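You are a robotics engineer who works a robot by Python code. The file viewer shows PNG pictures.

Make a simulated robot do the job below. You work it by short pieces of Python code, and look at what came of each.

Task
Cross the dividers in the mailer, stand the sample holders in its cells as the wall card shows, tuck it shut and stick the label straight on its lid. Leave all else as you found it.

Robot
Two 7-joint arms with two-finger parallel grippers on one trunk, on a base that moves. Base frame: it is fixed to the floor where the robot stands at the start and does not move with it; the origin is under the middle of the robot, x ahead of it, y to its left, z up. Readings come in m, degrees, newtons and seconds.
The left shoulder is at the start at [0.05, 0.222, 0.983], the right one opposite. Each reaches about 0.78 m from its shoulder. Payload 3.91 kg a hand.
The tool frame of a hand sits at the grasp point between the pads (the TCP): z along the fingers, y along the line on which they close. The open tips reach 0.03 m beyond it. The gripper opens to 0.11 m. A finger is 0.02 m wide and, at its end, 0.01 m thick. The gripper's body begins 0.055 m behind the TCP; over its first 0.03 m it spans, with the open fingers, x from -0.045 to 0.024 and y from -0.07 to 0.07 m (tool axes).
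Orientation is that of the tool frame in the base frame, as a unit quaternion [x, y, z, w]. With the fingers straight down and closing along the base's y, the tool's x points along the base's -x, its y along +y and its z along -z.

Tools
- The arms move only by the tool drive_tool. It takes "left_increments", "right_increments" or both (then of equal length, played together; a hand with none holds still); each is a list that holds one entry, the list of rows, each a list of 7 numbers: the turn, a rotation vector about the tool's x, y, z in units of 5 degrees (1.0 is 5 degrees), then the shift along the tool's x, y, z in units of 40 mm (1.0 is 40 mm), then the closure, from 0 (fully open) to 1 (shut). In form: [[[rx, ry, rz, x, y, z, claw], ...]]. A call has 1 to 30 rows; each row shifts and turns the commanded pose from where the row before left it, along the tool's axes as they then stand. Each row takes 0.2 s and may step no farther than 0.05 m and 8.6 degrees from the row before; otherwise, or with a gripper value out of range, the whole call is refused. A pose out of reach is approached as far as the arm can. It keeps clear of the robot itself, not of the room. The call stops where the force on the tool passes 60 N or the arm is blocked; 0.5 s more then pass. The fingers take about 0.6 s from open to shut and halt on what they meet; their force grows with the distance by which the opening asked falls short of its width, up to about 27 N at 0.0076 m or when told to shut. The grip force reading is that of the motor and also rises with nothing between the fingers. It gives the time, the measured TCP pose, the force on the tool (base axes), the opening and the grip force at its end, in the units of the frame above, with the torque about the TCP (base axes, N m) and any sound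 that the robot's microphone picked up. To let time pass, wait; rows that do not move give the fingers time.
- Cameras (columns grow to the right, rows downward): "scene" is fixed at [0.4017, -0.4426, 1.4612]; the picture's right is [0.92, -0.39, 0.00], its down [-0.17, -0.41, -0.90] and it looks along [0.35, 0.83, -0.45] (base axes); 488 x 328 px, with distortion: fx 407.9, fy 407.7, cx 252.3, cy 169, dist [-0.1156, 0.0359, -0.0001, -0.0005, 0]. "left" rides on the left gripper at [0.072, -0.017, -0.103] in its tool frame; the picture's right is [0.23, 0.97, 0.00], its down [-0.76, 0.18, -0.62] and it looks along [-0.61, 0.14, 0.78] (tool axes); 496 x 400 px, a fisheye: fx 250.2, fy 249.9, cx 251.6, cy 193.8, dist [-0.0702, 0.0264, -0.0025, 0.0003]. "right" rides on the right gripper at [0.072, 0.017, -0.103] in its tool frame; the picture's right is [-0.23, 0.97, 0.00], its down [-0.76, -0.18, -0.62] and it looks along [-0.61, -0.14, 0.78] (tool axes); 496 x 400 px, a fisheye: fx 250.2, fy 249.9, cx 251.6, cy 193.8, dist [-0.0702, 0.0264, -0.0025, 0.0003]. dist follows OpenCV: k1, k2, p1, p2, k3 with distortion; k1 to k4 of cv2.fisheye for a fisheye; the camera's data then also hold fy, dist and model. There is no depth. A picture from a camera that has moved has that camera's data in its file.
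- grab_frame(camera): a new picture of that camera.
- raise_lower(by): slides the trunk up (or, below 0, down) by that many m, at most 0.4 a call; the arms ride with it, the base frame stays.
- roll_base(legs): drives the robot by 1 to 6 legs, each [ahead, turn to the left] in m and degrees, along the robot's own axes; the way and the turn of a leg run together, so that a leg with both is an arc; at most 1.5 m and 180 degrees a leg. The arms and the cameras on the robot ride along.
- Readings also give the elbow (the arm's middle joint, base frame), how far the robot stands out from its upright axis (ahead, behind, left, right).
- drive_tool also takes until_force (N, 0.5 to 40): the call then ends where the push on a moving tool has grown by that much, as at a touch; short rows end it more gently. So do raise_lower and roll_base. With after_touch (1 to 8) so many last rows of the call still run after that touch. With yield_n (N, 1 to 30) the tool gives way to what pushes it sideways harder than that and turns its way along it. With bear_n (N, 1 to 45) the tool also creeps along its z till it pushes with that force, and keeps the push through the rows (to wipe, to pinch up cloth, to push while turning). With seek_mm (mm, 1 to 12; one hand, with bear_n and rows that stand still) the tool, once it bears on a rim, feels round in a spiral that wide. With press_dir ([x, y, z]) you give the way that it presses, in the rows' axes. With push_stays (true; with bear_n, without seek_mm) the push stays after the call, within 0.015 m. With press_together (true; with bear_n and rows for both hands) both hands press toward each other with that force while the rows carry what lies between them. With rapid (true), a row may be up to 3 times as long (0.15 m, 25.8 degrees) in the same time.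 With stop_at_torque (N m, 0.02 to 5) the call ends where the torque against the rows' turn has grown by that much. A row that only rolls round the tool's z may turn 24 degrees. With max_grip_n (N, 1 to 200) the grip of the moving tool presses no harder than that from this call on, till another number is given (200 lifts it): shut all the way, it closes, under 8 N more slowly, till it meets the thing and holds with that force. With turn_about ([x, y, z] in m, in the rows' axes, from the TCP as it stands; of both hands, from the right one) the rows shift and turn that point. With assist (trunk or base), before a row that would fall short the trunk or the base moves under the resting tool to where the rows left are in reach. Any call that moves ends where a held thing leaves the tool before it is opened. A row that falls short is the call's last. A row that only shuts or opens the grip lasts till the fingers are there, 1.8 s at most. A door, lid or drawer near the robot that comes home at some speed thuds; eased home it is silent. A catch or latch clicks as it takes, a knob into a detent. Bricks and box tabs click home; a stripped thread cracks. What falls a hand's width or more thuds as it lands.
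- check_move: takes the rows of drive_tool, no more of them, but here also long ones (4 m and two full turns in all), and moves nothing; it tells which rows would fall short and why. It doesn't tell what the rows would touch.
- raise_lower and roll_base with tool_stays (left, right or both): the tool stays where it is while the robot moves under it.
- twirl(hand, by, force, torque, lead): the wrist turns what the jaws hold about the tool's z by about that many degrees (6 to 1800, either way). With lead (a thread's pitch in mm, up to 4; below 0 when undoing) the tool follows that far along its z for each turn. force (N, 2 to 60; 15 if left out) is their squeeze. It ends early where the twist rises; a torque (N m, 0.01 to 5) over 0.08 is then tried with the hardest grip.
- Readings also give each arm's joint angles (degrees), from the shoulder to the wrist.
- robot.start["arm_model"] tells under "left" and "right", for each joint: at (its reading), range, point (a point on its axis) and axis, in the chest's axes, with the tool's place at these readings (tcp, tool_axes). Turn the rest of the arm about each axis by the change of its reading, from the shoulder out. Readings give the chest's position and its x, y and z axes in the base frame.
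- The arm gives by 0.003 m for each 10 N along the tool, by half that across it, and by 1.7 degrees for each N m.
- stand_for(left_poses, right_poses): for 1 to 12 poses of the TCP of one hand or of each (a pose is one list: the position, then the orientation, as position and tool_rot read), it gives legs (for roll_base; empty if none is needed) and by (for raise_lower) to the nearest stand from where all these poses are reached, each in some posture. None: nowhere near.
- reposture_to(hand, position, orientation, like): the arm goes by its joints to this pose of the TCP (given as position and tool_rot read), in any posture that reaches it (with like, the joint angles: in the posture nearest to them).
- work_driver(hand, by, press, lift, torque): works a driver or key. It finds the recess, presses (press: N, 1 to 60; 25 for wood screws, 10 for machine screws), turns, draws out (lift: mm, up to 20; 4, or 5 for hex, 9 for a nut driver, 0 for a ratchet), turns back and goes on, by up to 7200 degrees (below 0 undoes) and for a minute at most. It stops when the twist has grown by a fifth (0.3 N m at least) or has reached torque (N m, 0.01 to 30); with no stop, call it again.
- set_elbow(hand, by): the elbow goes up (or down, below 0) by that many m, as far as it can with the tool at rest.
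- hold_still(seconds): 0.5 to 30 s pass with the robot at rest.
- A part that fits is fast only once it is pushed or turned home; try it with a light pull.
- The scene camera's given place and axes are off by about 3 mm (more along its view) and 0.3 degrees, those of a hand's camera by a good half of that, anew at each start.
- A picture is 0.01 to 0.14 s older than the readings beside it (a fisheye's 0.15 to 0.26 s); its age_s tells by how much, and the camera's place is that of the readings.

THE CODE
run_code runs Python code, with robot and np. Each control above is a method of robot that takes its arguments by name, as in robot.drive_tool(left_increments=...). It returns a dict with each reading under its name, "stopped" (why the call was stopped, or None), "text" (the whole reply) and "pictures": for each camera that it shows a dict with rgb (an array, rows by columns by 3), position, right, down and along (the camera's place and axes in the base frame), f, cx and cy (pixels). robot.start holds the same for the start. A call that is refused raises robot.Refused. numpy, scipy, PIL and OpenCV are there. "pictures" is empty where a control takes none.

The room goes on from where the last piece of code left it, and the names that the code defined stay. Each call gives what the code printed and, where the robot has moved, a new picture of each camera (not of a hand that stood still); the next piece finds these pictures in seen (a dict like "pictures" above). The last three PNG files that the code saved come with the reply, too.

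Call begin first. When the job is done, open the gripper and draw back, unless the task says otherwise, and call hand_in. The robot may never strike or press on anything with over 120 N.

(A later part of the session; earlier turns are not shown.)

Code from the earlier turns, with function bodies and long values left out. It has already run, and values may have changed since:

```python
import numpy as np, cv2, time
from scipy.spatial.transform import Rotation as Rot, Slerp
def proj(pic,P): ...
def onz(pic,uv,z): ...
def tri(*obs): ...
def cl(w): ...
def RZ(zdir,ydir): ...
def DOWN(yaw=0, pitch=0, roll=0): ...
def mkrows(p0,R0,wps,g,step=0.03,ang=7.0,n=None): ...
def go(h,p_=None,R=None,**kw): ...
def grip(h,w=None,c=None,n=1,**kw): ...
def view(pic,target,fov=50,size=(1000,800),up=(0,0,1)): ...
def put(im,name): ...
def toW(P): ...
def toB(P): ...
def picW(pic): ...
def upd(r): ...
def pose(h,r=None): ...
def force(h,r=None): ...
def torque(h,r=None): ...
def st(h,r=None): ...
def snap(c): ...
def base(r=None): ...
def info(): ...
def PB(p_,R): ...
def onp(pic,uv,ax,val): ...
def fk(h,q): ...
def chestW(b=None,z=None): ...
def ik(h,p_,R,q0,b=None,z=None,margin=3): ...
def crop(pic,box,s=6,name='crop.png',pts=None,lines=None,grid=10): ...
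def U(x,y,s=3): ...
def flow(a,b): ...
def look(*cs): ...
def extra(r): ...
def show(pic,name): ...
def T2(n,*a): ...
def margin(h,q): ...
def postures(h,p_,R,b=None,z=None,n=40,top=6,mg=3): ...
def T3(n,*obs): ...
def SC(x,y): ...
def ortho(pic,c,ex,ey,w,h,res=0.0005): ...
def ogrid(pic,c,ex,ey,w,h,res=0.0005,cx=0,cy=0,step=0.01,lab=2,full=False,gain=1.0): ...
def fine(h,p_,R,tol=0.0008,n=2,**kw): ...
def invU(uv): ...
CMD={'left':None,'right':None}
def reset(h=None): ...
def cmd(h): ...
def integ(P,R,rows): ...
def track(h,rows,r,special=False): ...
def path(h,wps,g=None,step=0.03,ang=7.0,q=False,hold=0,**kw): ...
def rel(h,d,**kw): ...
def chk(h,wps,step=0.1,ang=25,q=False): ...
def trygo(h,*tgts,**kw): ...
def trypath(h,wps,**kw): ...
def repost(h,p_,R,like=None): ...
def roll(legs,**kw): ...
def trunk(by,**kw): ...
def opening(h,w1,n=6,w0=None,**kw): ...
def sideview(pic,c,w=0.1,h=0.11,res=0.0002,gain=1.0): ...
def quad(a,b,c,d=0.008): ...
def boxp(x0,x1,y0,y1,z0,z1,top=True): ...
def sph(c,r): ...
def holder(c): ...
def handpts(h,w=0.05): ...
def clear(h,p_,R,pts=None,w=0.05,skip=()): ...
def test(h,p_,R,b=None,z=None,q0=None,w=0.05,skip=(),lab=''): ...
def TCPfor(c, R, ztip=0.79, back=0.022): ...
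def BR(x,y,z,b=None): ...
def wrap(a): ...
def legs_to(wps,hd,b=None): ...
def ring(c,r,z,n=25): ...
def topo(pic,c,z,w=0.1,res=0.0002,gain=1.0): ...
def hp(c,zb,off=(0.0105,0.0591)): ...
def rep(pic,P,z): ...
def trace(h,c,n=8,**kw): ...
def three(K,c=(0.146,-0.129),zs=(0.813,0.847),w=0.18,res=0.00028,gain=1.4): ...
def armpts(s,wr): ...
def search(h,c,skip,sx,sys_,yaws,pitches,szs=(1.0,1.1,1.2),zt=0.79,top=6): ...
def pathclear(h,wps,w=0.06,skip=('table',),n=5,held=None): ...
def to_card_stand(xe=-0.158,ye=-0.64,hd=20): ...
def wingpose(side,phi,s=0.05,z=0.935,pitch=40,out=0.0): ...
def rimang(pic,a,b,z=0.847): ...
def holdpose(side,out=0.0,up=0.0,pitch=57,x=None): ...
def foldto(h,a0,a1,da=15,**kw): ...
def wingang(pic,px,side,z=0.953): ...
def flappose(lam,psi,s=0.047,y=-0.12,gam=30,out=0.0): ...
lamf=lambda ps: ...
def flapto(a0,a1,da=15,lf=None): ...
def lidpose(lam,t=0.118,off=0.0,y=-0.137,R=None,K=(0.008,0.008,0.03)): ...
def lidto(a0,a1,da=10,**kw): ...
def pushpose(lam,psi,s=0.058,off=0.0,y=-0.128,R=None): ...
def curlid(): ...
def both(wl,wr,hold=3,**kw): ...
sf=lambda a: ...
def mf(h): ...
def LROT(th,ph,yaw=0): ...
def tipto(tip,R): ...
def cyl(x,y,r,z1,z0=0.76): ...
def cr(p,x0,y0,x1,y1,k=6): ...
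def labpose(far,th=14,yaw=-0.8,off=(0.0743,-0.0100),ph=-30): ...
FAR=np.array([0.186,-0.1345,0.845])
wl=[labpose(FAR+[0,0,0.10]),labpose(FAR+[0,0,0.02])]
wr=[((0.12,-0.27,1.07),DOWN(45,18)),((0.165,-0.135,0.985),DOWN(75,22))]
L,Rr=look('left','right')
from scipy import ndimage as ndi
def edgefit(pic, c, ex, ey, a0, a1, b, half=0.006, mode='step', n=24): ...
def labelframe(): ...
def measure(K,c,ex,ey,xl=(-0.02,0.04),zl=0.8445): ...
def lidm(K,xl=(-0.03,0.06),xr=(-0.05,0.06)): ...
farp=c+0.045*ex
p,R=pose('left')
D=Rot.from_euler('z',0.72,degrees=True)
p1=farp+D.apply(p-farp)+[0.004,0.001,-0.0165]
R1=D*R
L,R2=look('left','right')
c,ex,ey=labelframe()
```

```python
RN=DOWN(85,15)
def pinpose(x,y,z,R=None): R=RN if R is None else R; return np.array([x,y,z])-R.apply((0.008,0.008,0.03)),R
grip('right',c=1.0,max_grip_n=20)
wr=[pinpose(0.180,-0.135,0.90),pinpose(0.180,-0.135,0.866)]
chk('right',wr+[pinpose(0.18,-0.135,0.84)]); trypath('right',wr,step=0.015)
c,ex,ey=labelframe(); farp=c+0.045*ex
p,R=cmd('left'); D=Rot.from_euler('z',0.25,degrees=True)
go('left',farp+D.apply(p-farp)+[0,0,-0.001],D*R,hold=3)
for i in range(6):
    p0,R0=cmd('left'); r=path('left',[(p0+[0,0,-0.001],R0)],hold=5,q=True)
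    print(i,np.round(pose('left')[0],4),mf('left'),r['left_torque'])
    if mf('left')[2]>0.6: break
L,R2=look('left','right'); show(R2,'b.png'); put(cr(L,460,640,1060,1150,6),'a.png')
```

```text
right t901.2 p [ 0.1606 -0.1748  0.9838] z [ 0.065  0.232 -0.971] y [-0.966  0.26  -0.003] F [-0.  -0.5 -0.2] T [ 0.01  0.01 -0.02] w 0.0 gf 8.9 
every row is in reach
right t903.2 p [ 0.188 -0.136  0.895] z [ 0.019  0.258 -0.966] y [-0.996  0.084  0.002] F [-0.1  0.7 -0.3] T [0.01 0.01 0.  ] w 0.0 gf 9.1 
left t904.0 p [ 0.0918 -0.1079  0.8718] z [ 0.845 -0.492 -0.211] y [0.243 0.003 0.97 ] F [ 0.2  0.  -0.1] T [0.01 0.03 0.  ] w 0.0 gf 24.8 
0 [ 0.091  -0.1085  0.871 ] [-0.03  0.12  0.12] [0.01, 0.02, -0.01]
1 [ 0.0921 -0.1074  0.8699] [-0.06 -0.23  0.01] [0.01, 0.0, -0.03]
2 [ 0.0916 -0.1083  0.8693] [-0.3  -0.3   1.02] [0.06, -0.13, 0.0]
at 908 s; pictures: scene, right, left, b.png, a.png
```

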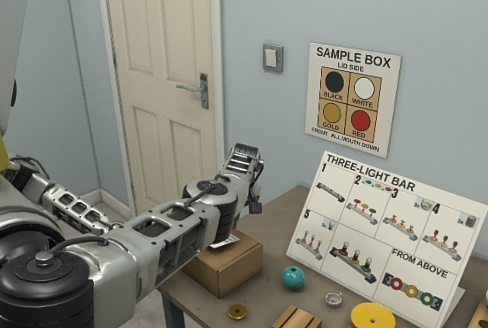

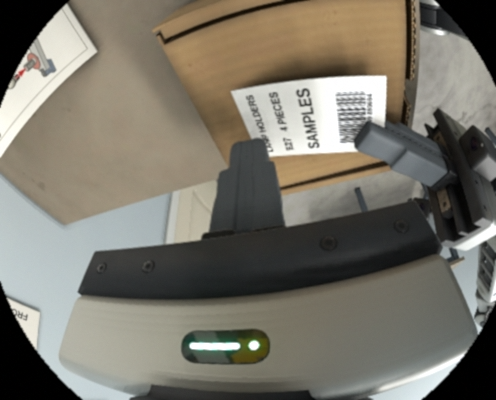

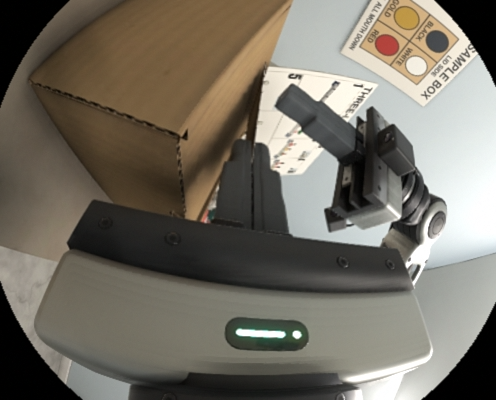

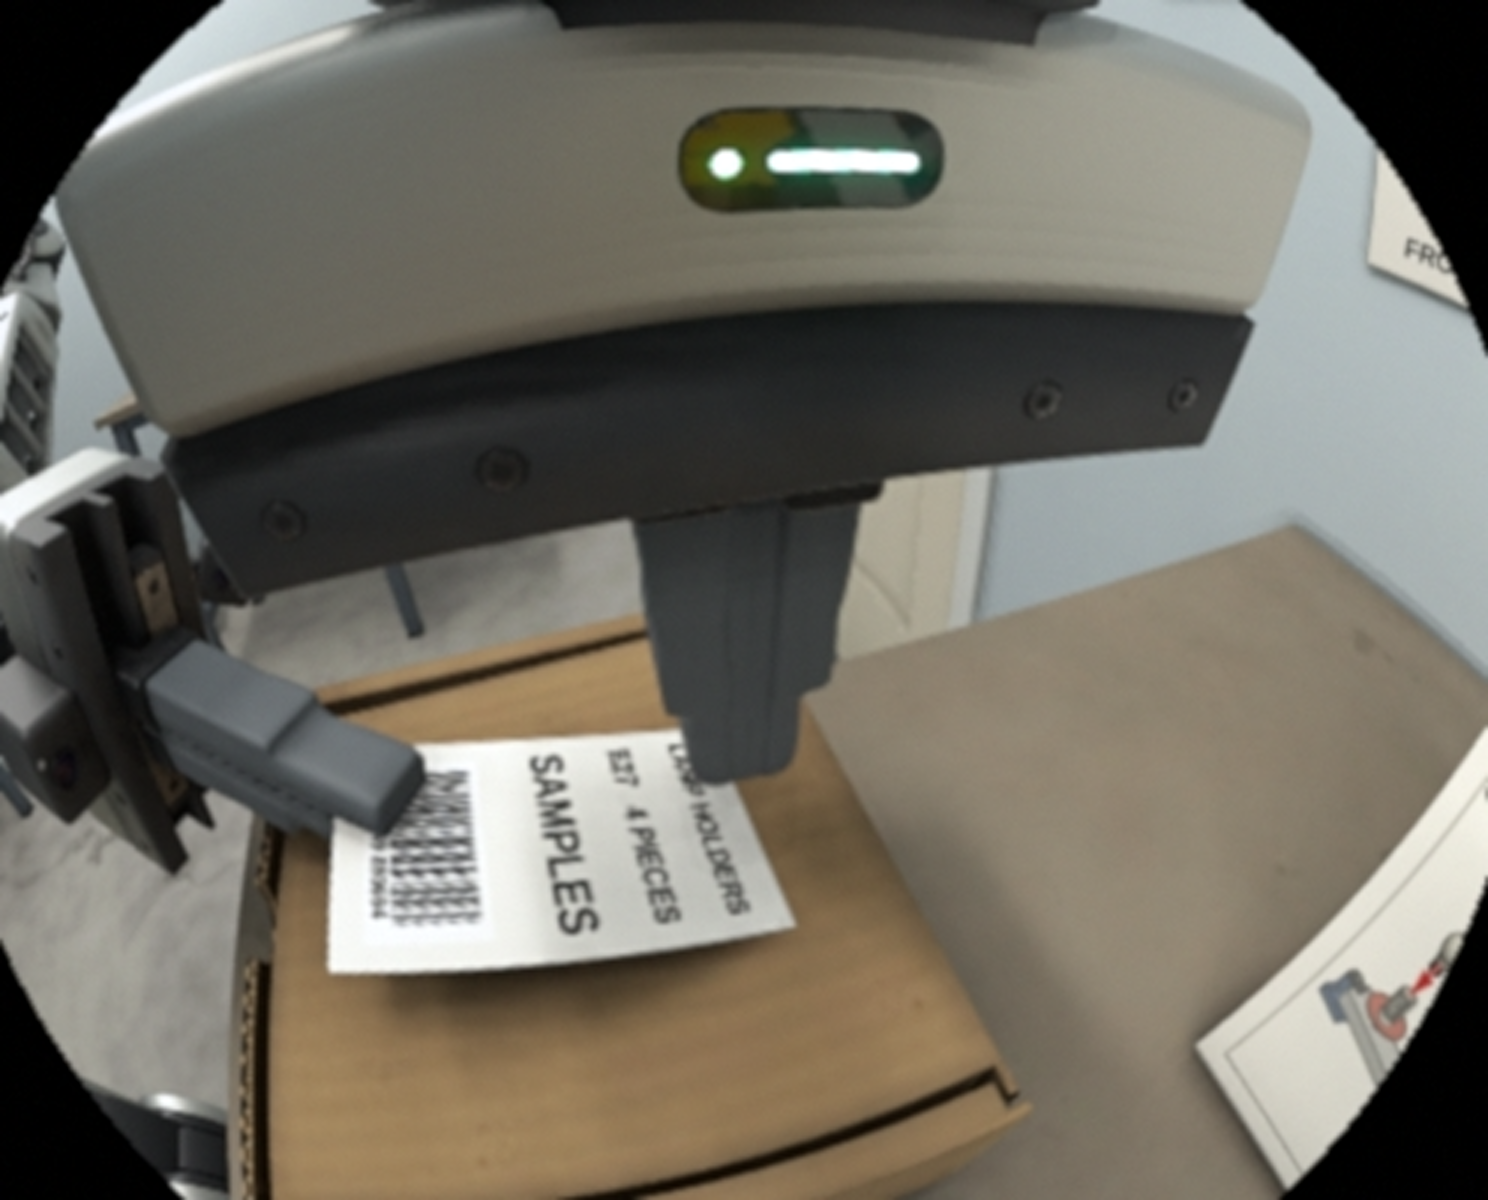

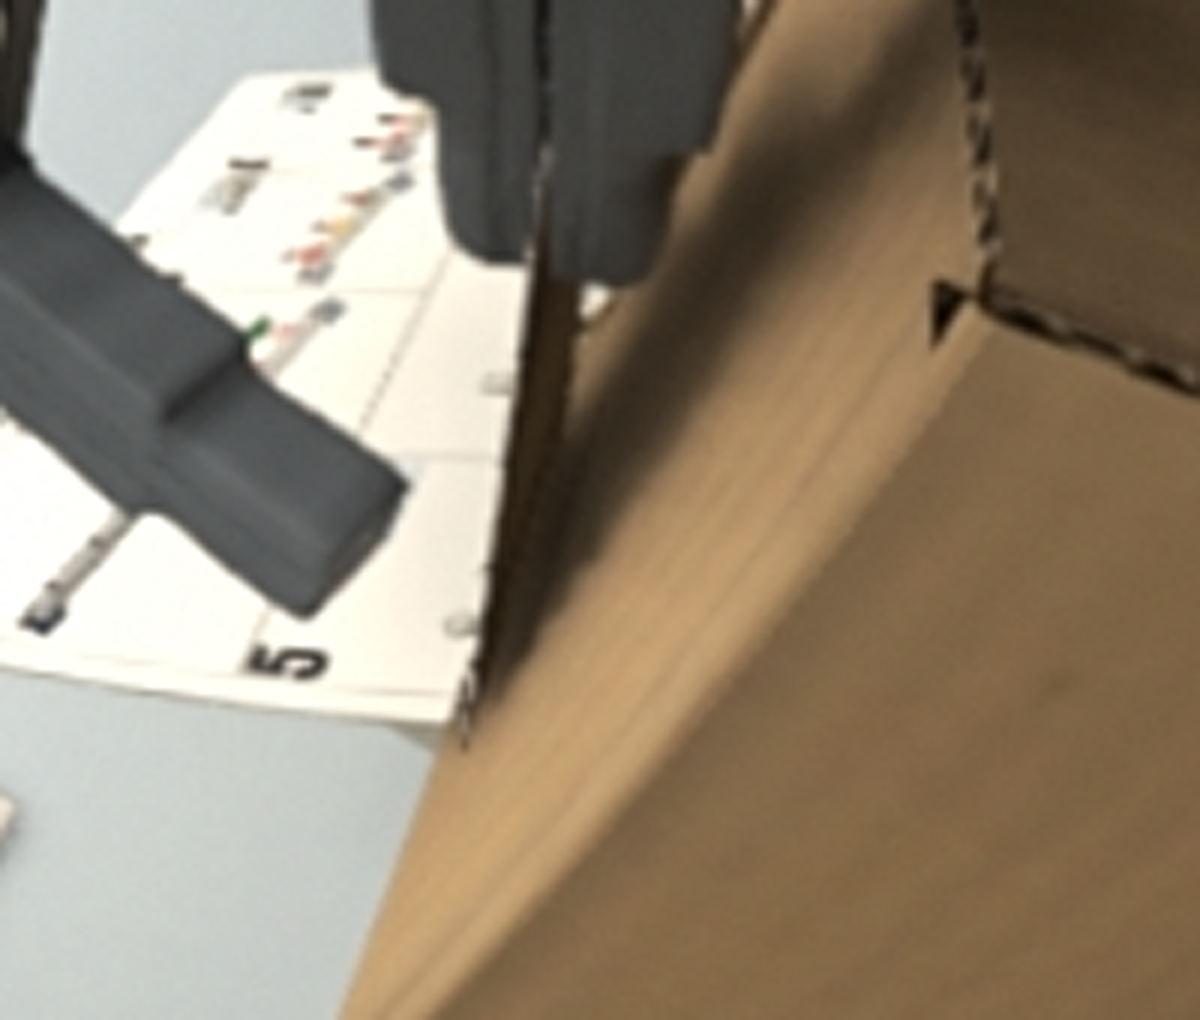

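```python
c,ex,ey=labelframe(); measure(R2,c,ex,ey,xl=(-0.02,0.025)); lidm(R2,xl=(-0.03,0.04))
r=go('right',*pinpose(0.180,-0.135,0.8495),step=0.004,until_force=2); print(r['stopped'])
pd=RN.inv().apply([0,0,-1])
r=upd(robot.drive_tool(right_increments=[[[0,0,0,0,0,0,1.0]]*8],bear_n=3,push_stays=True,press_dir=[float(v) for v in pd])); extra(r); CMD['right']=None
st('right'); st('left'); print(mf('right'),mf('left'))
L,R2=look('left','right'); show(R2,'b.png'); put(cr(L,460,640,1060,1150,6),'a.png')
```

```text
label L 0.0296 0.06 (0.0001) R -0.0309 0.15 (0.0003) far 0.0450 -1.64 (0.0003) frame yaw 0.37
  far mid [ 0.1891 -0.1332  0.8451] yaw -0.01
code150:9: RuntimeWarning: invalid value encountered in scalar divide
  w=np.clip(s-0.6*s.max(),0,None); out.append((B*w).sum()/w.sum())
Traceback (most recent call last):
  File "code153", line 1, in <module>
    c,ex,ey=labelframe(); measure(R2,c,ex,ey,xl=(-0.02,0.025)); lidm(R2,xl=(-0.03,0.04))
                                                                ~~~~^^^^^^^^^^^^^^^^^^^^
  File "code150", line 22, in lidm
    l=edgefit(K,C,(1,0,0),(0,1,0),*xl,0.075,mode='dark'); r=edgefit(K,C,(1,0,0),(0,1,0),*xr,-0.075,mode='dark'); b=edgefit(K,C,(0,1,0),(1,0,0),-0.06,0.06,0.073,mode='step')
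                                                            ~~~~~~~^^^^^^^^^^^^^^^^^^^^^^^^^^^^^^^^^^^^^^^^^^^^
  File "code150", line 10, in edgefit
    out=np.array(out); k=np.polyfit(A,out,1); res=out-np.polyval(k,A); ok=np.abs(res)<max(2*res.std(),2e-4); k=np.polyfit(A[ok],out[ok],1)
                                                                                                               ~~~~~~~~~~^^^^^^^^^^^^^^^^^
TypeError: expected non-empty vector for x
at 908 s; pictures: none, as the robot has not moved
```

```python
r=go('right',*pinpose(0.180,-0.135,0.8495),step=0.004,until_force=2); print(r['stopped'])
pd=RN.inv().apply([0,0,-1])
r=upd(robot.drive_tool(right_increments=[[[0,0,0,0,0,0,1.0]]*8],bear_n=3,push_stays=True,press_dir=[float(v) for v in pd])); extra(r); CMD['right']=None
st('right'); st('left'); print(mf('right'),mf('left'))
L,R2=look('left','right'); print(mf('right'),mf('left')); show(R2,'b.png'); put(cr(L,460,640,1060,1150,6),'a.png')
```

```text
right t909.6 p [ 0.1871 -0.1346  0.8811] z [ 0.021  0.259 -0.966] y [-0.996  0.085  0.001] F [ 0.2 -0.4  0.2] T [ 0.02 -0.01  0.02] w 0.0 gf 9.4 
None
right t911.4 p [ 0.187  -0.1357  0.8787] z [ 0.021  0.259 -0.966] y [-0.996  0.085  0.001] F [ 0.  -1.2  2.9] T [0.   0.05 0.01] w 0.0 gf 9.6 
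left t911.4 p [ 0.0916 -0.1083  0.8692] z [ 0.845 -0.493 -0.208] y [0.24  0.003 0.971] F [-0.2  0.6  0.7] T [ 0.06 -0.07  0.02] w 0.0 gf 25.6 
[-0.4  -0.06  2.39] [0.23 0.09 0.79]
[-0.67 -0.11  2.95] [0.41 0.26 0.83]
at 912 s; pictures: scene, right, b.png, a.png
```

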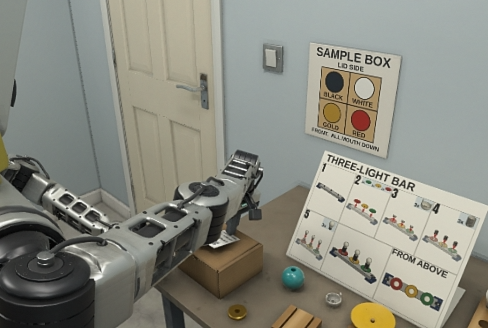

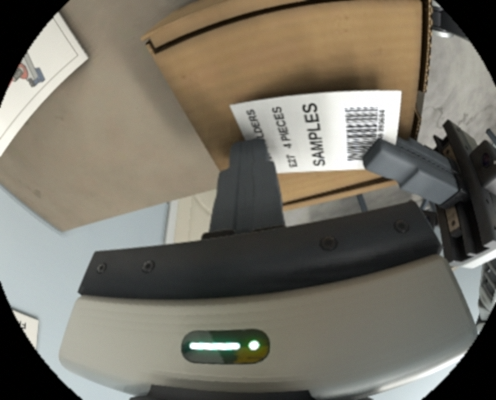

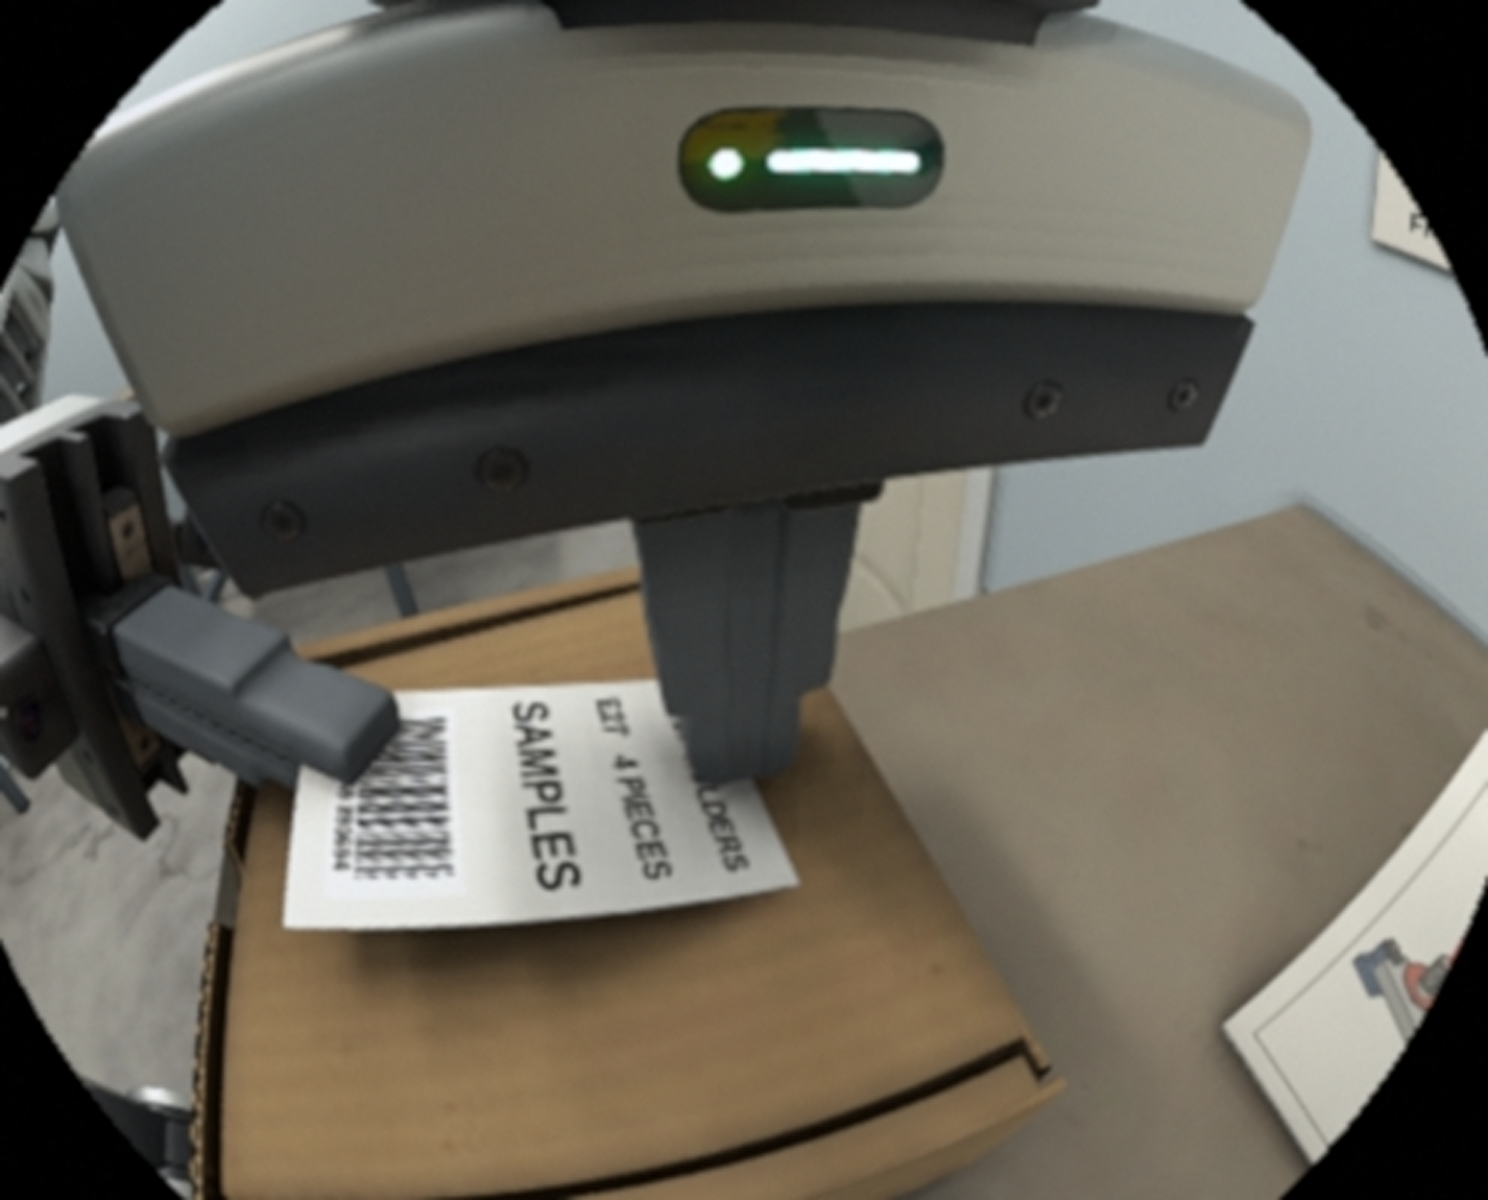

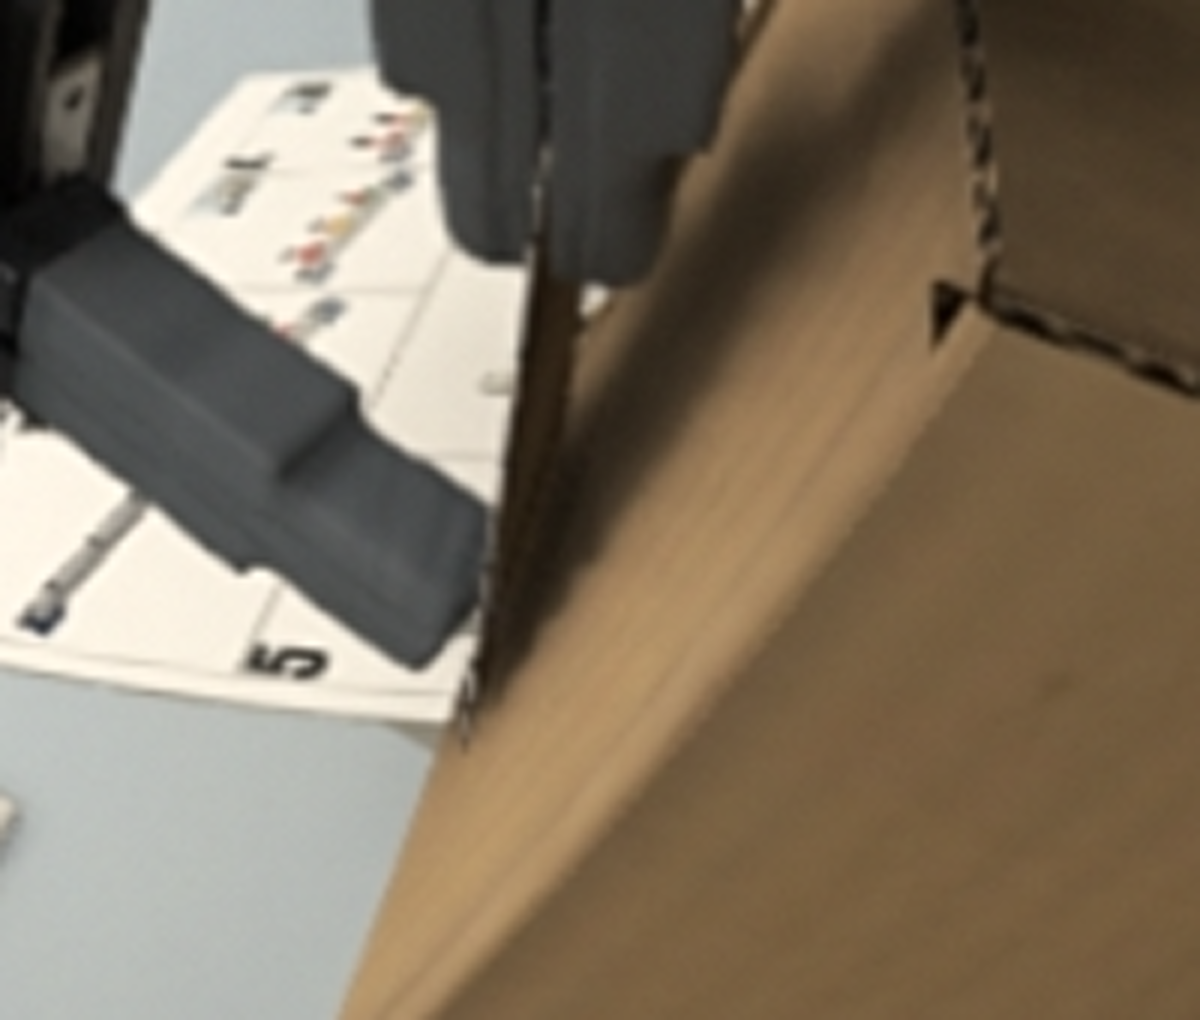

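```python
opening('left',0.007,n=3)
L,R2=look('left','right'); print(mf('right'),mf('left')); st('right'); show(R2,'b.png'); put(cr(L,460,640,1060,1150,6),'a.png')
```

```text
left t912.9 p [ 0.0911 -0.1074  0.8689] z [ 0.843 -0.495 -0.209] y [0.245 0.007 0.97 ] F [-0.5  0.8 -0.4] T [ 0.01 -0.02 -0.03] w 0.0062 gf 0.3 
[-0.11 -0.21  2.41] [-0.38 -0.01 -0.41]
right t913.4 p [ 0.1872 -0.1357  0.8784] z [ 0.022  0.258 -0.966] y [-0.996  0.085 -0.   ] F [ 0.1 -0.   2.3] T [-0.02  0.01 -0.02] w 0.0 gf 9.2
at 913 s; pictures: scene, left, b.png, a.png
```

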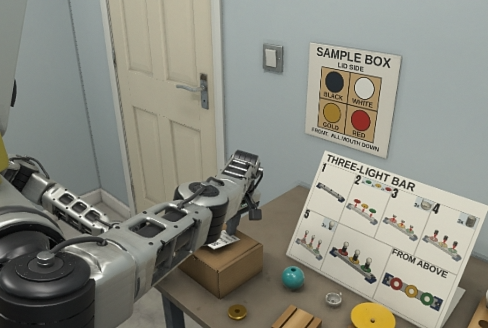

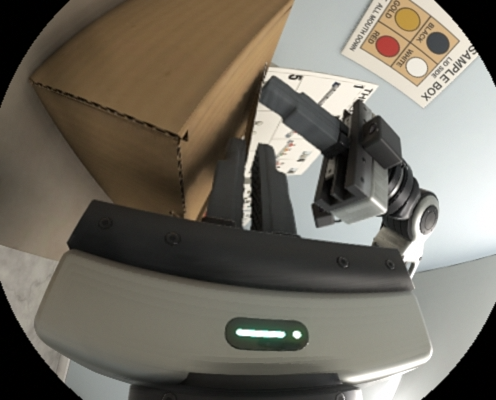

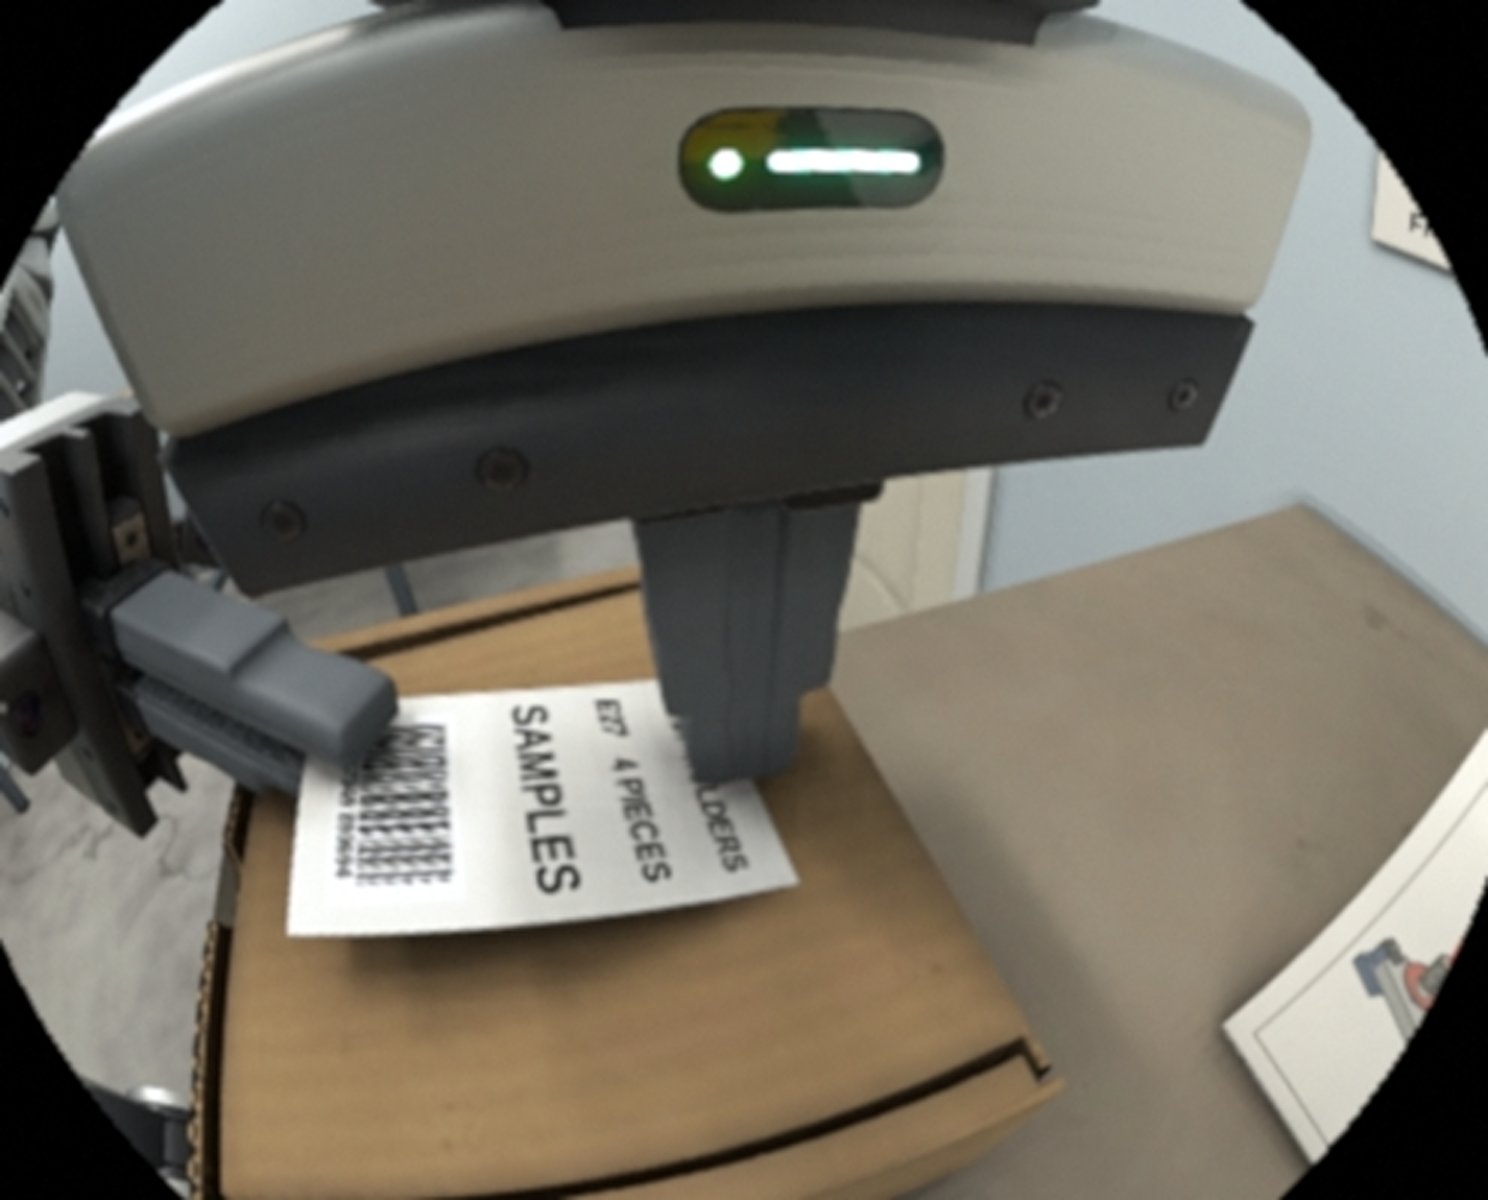

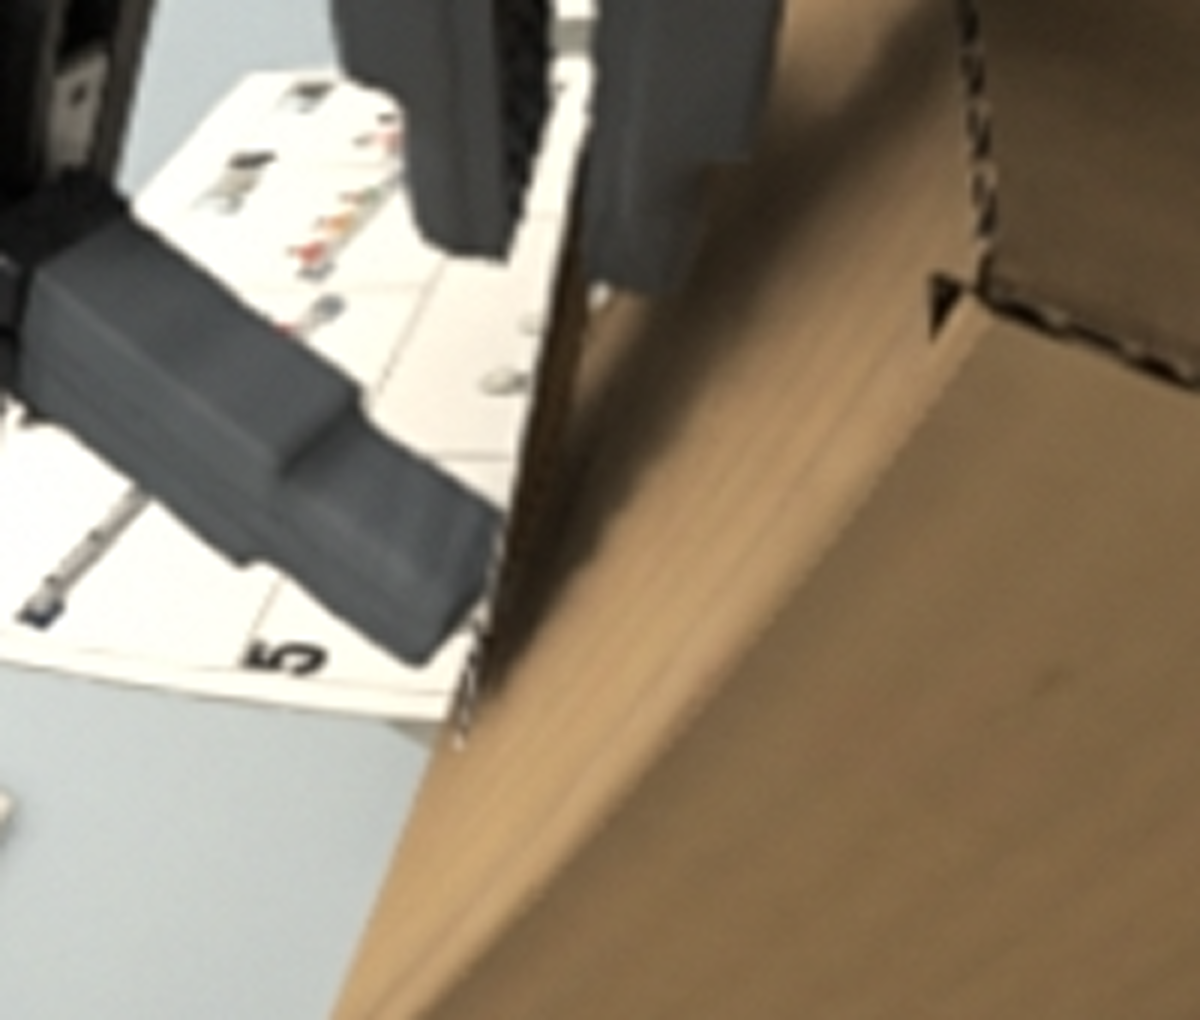

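```python
p0,R0=cmd('left')
r=go('left',p0+[-0.010,0,0],R0,step=0.0025,hold=2); print(mf('right'))
Ra=look('right')
r=go('left',p0+[-0.032,0,0.0005],R0,step=0.003,hold=2); print(mf('right'))
L,R2=look('left','right'); st('right'); put(np.vstack([cr(Ra,150,560,1110,1100,4),cr(R2,150,560,1110,1100,4)]),'b.png'); put(cr(L,460,640,1060,1150,6),'a.png')
```

```text
left t914.7 p [ 0.0823 -0.1074  0.8677] z [ 0.843 -0.495 -0.21 ] y [0.246 0.008 0.969] F [-0.7  0.2 -0.5] T [0.02 0.01 0.  ] w 0.0062 gf 1.0 
[ 0.11 -0.13  2.29]
left t917.3 p [ 0.0595 -0.1087  0.8686] z [ 0.843 -0.495 -0.21 ] y [0.246 0.008 0.969] F [-1.1 -0.7  0.4] T [ 0.01 -0.    0.  ] w 0.0062 gf 0.0 
[-0.39 -0.58  1.87]
right t917.8 p [ 0.1872 -0.135   0.8778] z [ 0.022  0.258 -0.966] y [-0.996  0.085 -0.   ] F [ 1.3 -0.5  2.6] T [ 0.02  0.   -0.03] w 0.0 gf 8.9
at 918 s; pictures: scene, left, b.png, a.png
```

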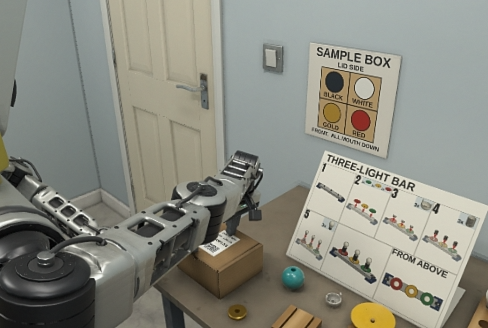

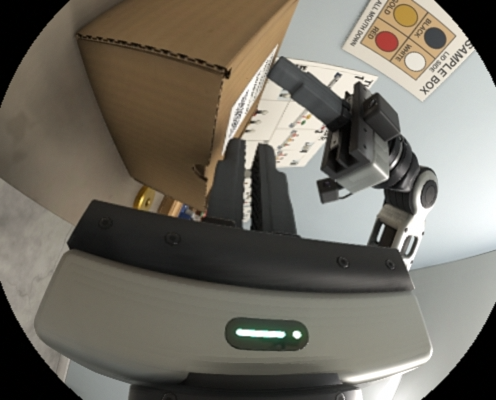

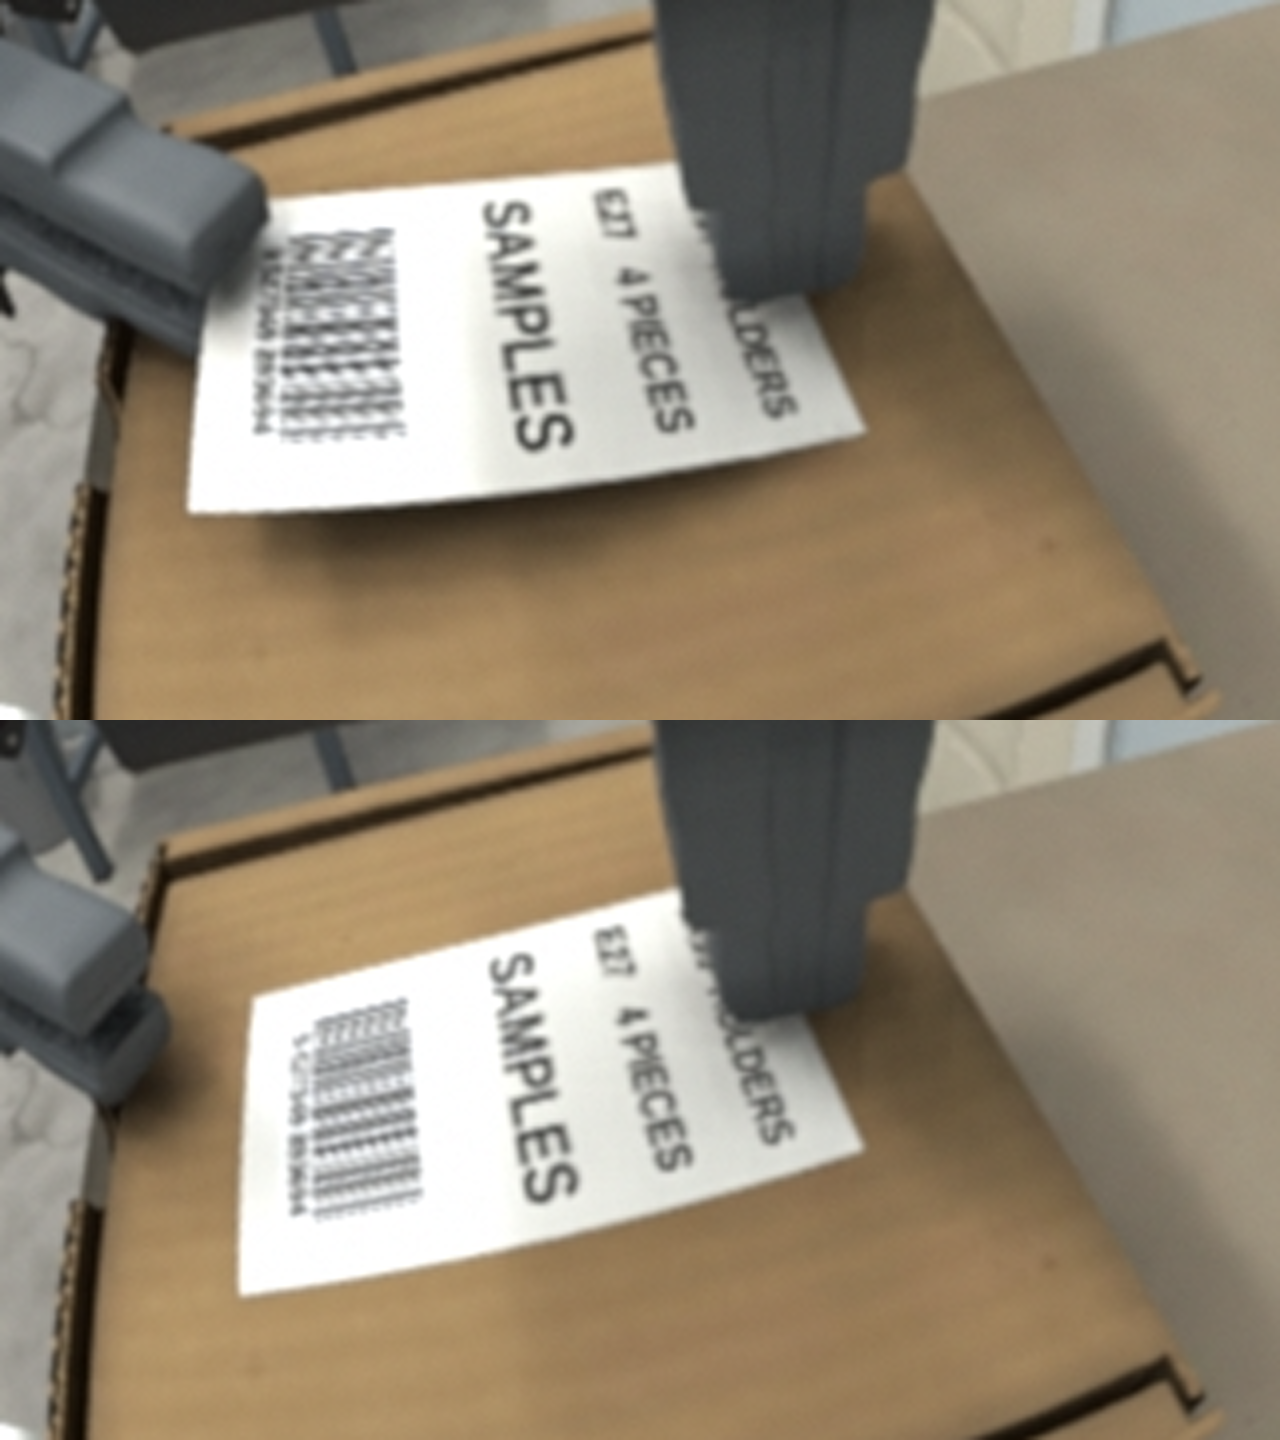

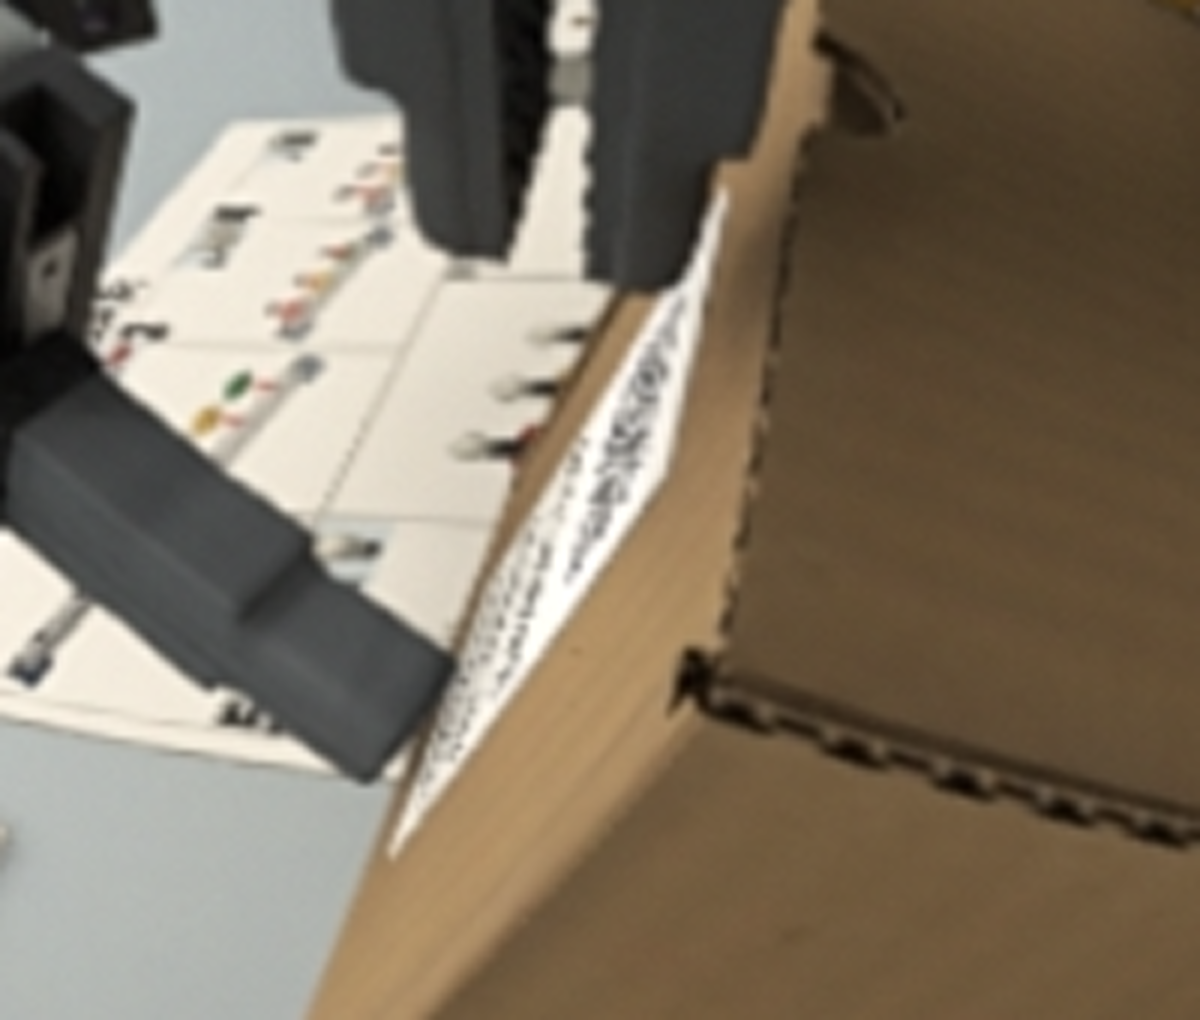

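```python
p0,R0=cmd('left')
trypath('left',[(p0+[-0.005,0.01,0.03],R0),((0.06,-0.02,0.96),DOWN(-35,50))],step=0.02,g=cl(0.007))
grip('left',c=0.0)
reset(); p0,R0=pose('right')
go('right',p0+[0,0,0.02],R0,step=0.005)
trygo('right',((0.16,-0.165,0.955),DOWN(80,14)))
L,R2=look('left','right')
def flat(K,C=(0.1435,-0.134,0.8445)):
    C=np.array(C); sl=0.018; ex=np.array([1,0,sl])/np.hypot(1,sl); ey=np.array([0,1.,0])
    l=edgefit(K,C,ex,ey,-0.038,0.038,0.03); r=edgefit(K,C,ex,ey,-0.038,0.038,-0.03); f=edgefit(K,C,ey,ex,-0.025,0.025,0.045); n=edgefit(K,C,ey,ex,-0.025,0.025,-0.045)
    print('label L %.4f %.2f R %.4f %.2f far %.4f %.2f near %.4f %.2f'%(l[0],l[1],r[0],r[1],f[0],-f[1],n[0],-n[1]))
    for nm,a in (('gapL',(ex,ey,-0.05,0.06,0.074)),('gapR',(ex,ey,-0.05,0.06,-0.075)),('front',(ey,ex,-0.06,-0.018,-0.073))):
        try: e=edgefit(K,C,*a,mode='dark'); print('  ',nm,'%.4f %.2f (%.4f)'%(e[0],e[1]*(-1 if nm=='front' else 1),e[2]))
        except Exception as x: print('  ',nm,'not seen')
flat(R2); flat(L)
put(np.hstack([ogrid(K,(0.141,-0.1345,0.8445),(0,-1,0),(1,0,0),0.2,0.2,0.0003,0.1345,0.141,step=0.005,lab=4) for K in (L,R2)]),'a.png')
```

```text
left t921.3 p [ 0.0598 -0.0206  0.9624] z [ 0.624 -0.444 -0.643] y [ 0.576  0.818 -0.006] F [-0.5  0.6  1.4] T [ 0.04 -0.02  0.02] w 0.0062 gf 0.1 
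left t922.2 p [ 0.0598 -0.02    0.9624] z [ 0.626 -0.443 -0.641] y [ 0.575  0.818 -0.004] F [ 0.3 -0.6  1.1] T [ 0.03 -0.03  0.  ] w 0.1097 gf 0.1 
right t923.4 p [ 0.1876 -0.1352  0.897 ] z [ 0.021  0.259 -0.966] y [-0.996  0.085  0.001] F [ 0.3 -0.3 -1.1] T [ 0.03 -0.   -0.03] w 0.0 gf 9.3 
right t924.5 p [ 0.1615 -0.1666  0.9521] z [ 0.048  0.235 -0.971] y [-0.984  0.178 -0.006] F [ 0.4  0.4 -0.5] T [ 0.01 -0.02 -0.02] w 0.0 gf 9.3 
label L 0.0305 -2.08 R -0.0293 0.40 far 0.0455 -0.07 near -0.0456 -0.07
   gapL 0.0759 -0.46 (0.0007)
   gapR -0.0735 -0.78 (0.0000)
   front -0.0747 -0.94 (0.0001)
label L 0.0291 -0.74 R -0.0317 -1.23 far 0.0481 -0.68 near -0.0428 -0.03
   gapL 0.0732 -0.56 (0.0001)
   gapR -0.0757 -0.89 (0.0001)
   front -0.0761 0.15 (0.0005)
at 925 s; pictures: scene, right, left, a.png
```

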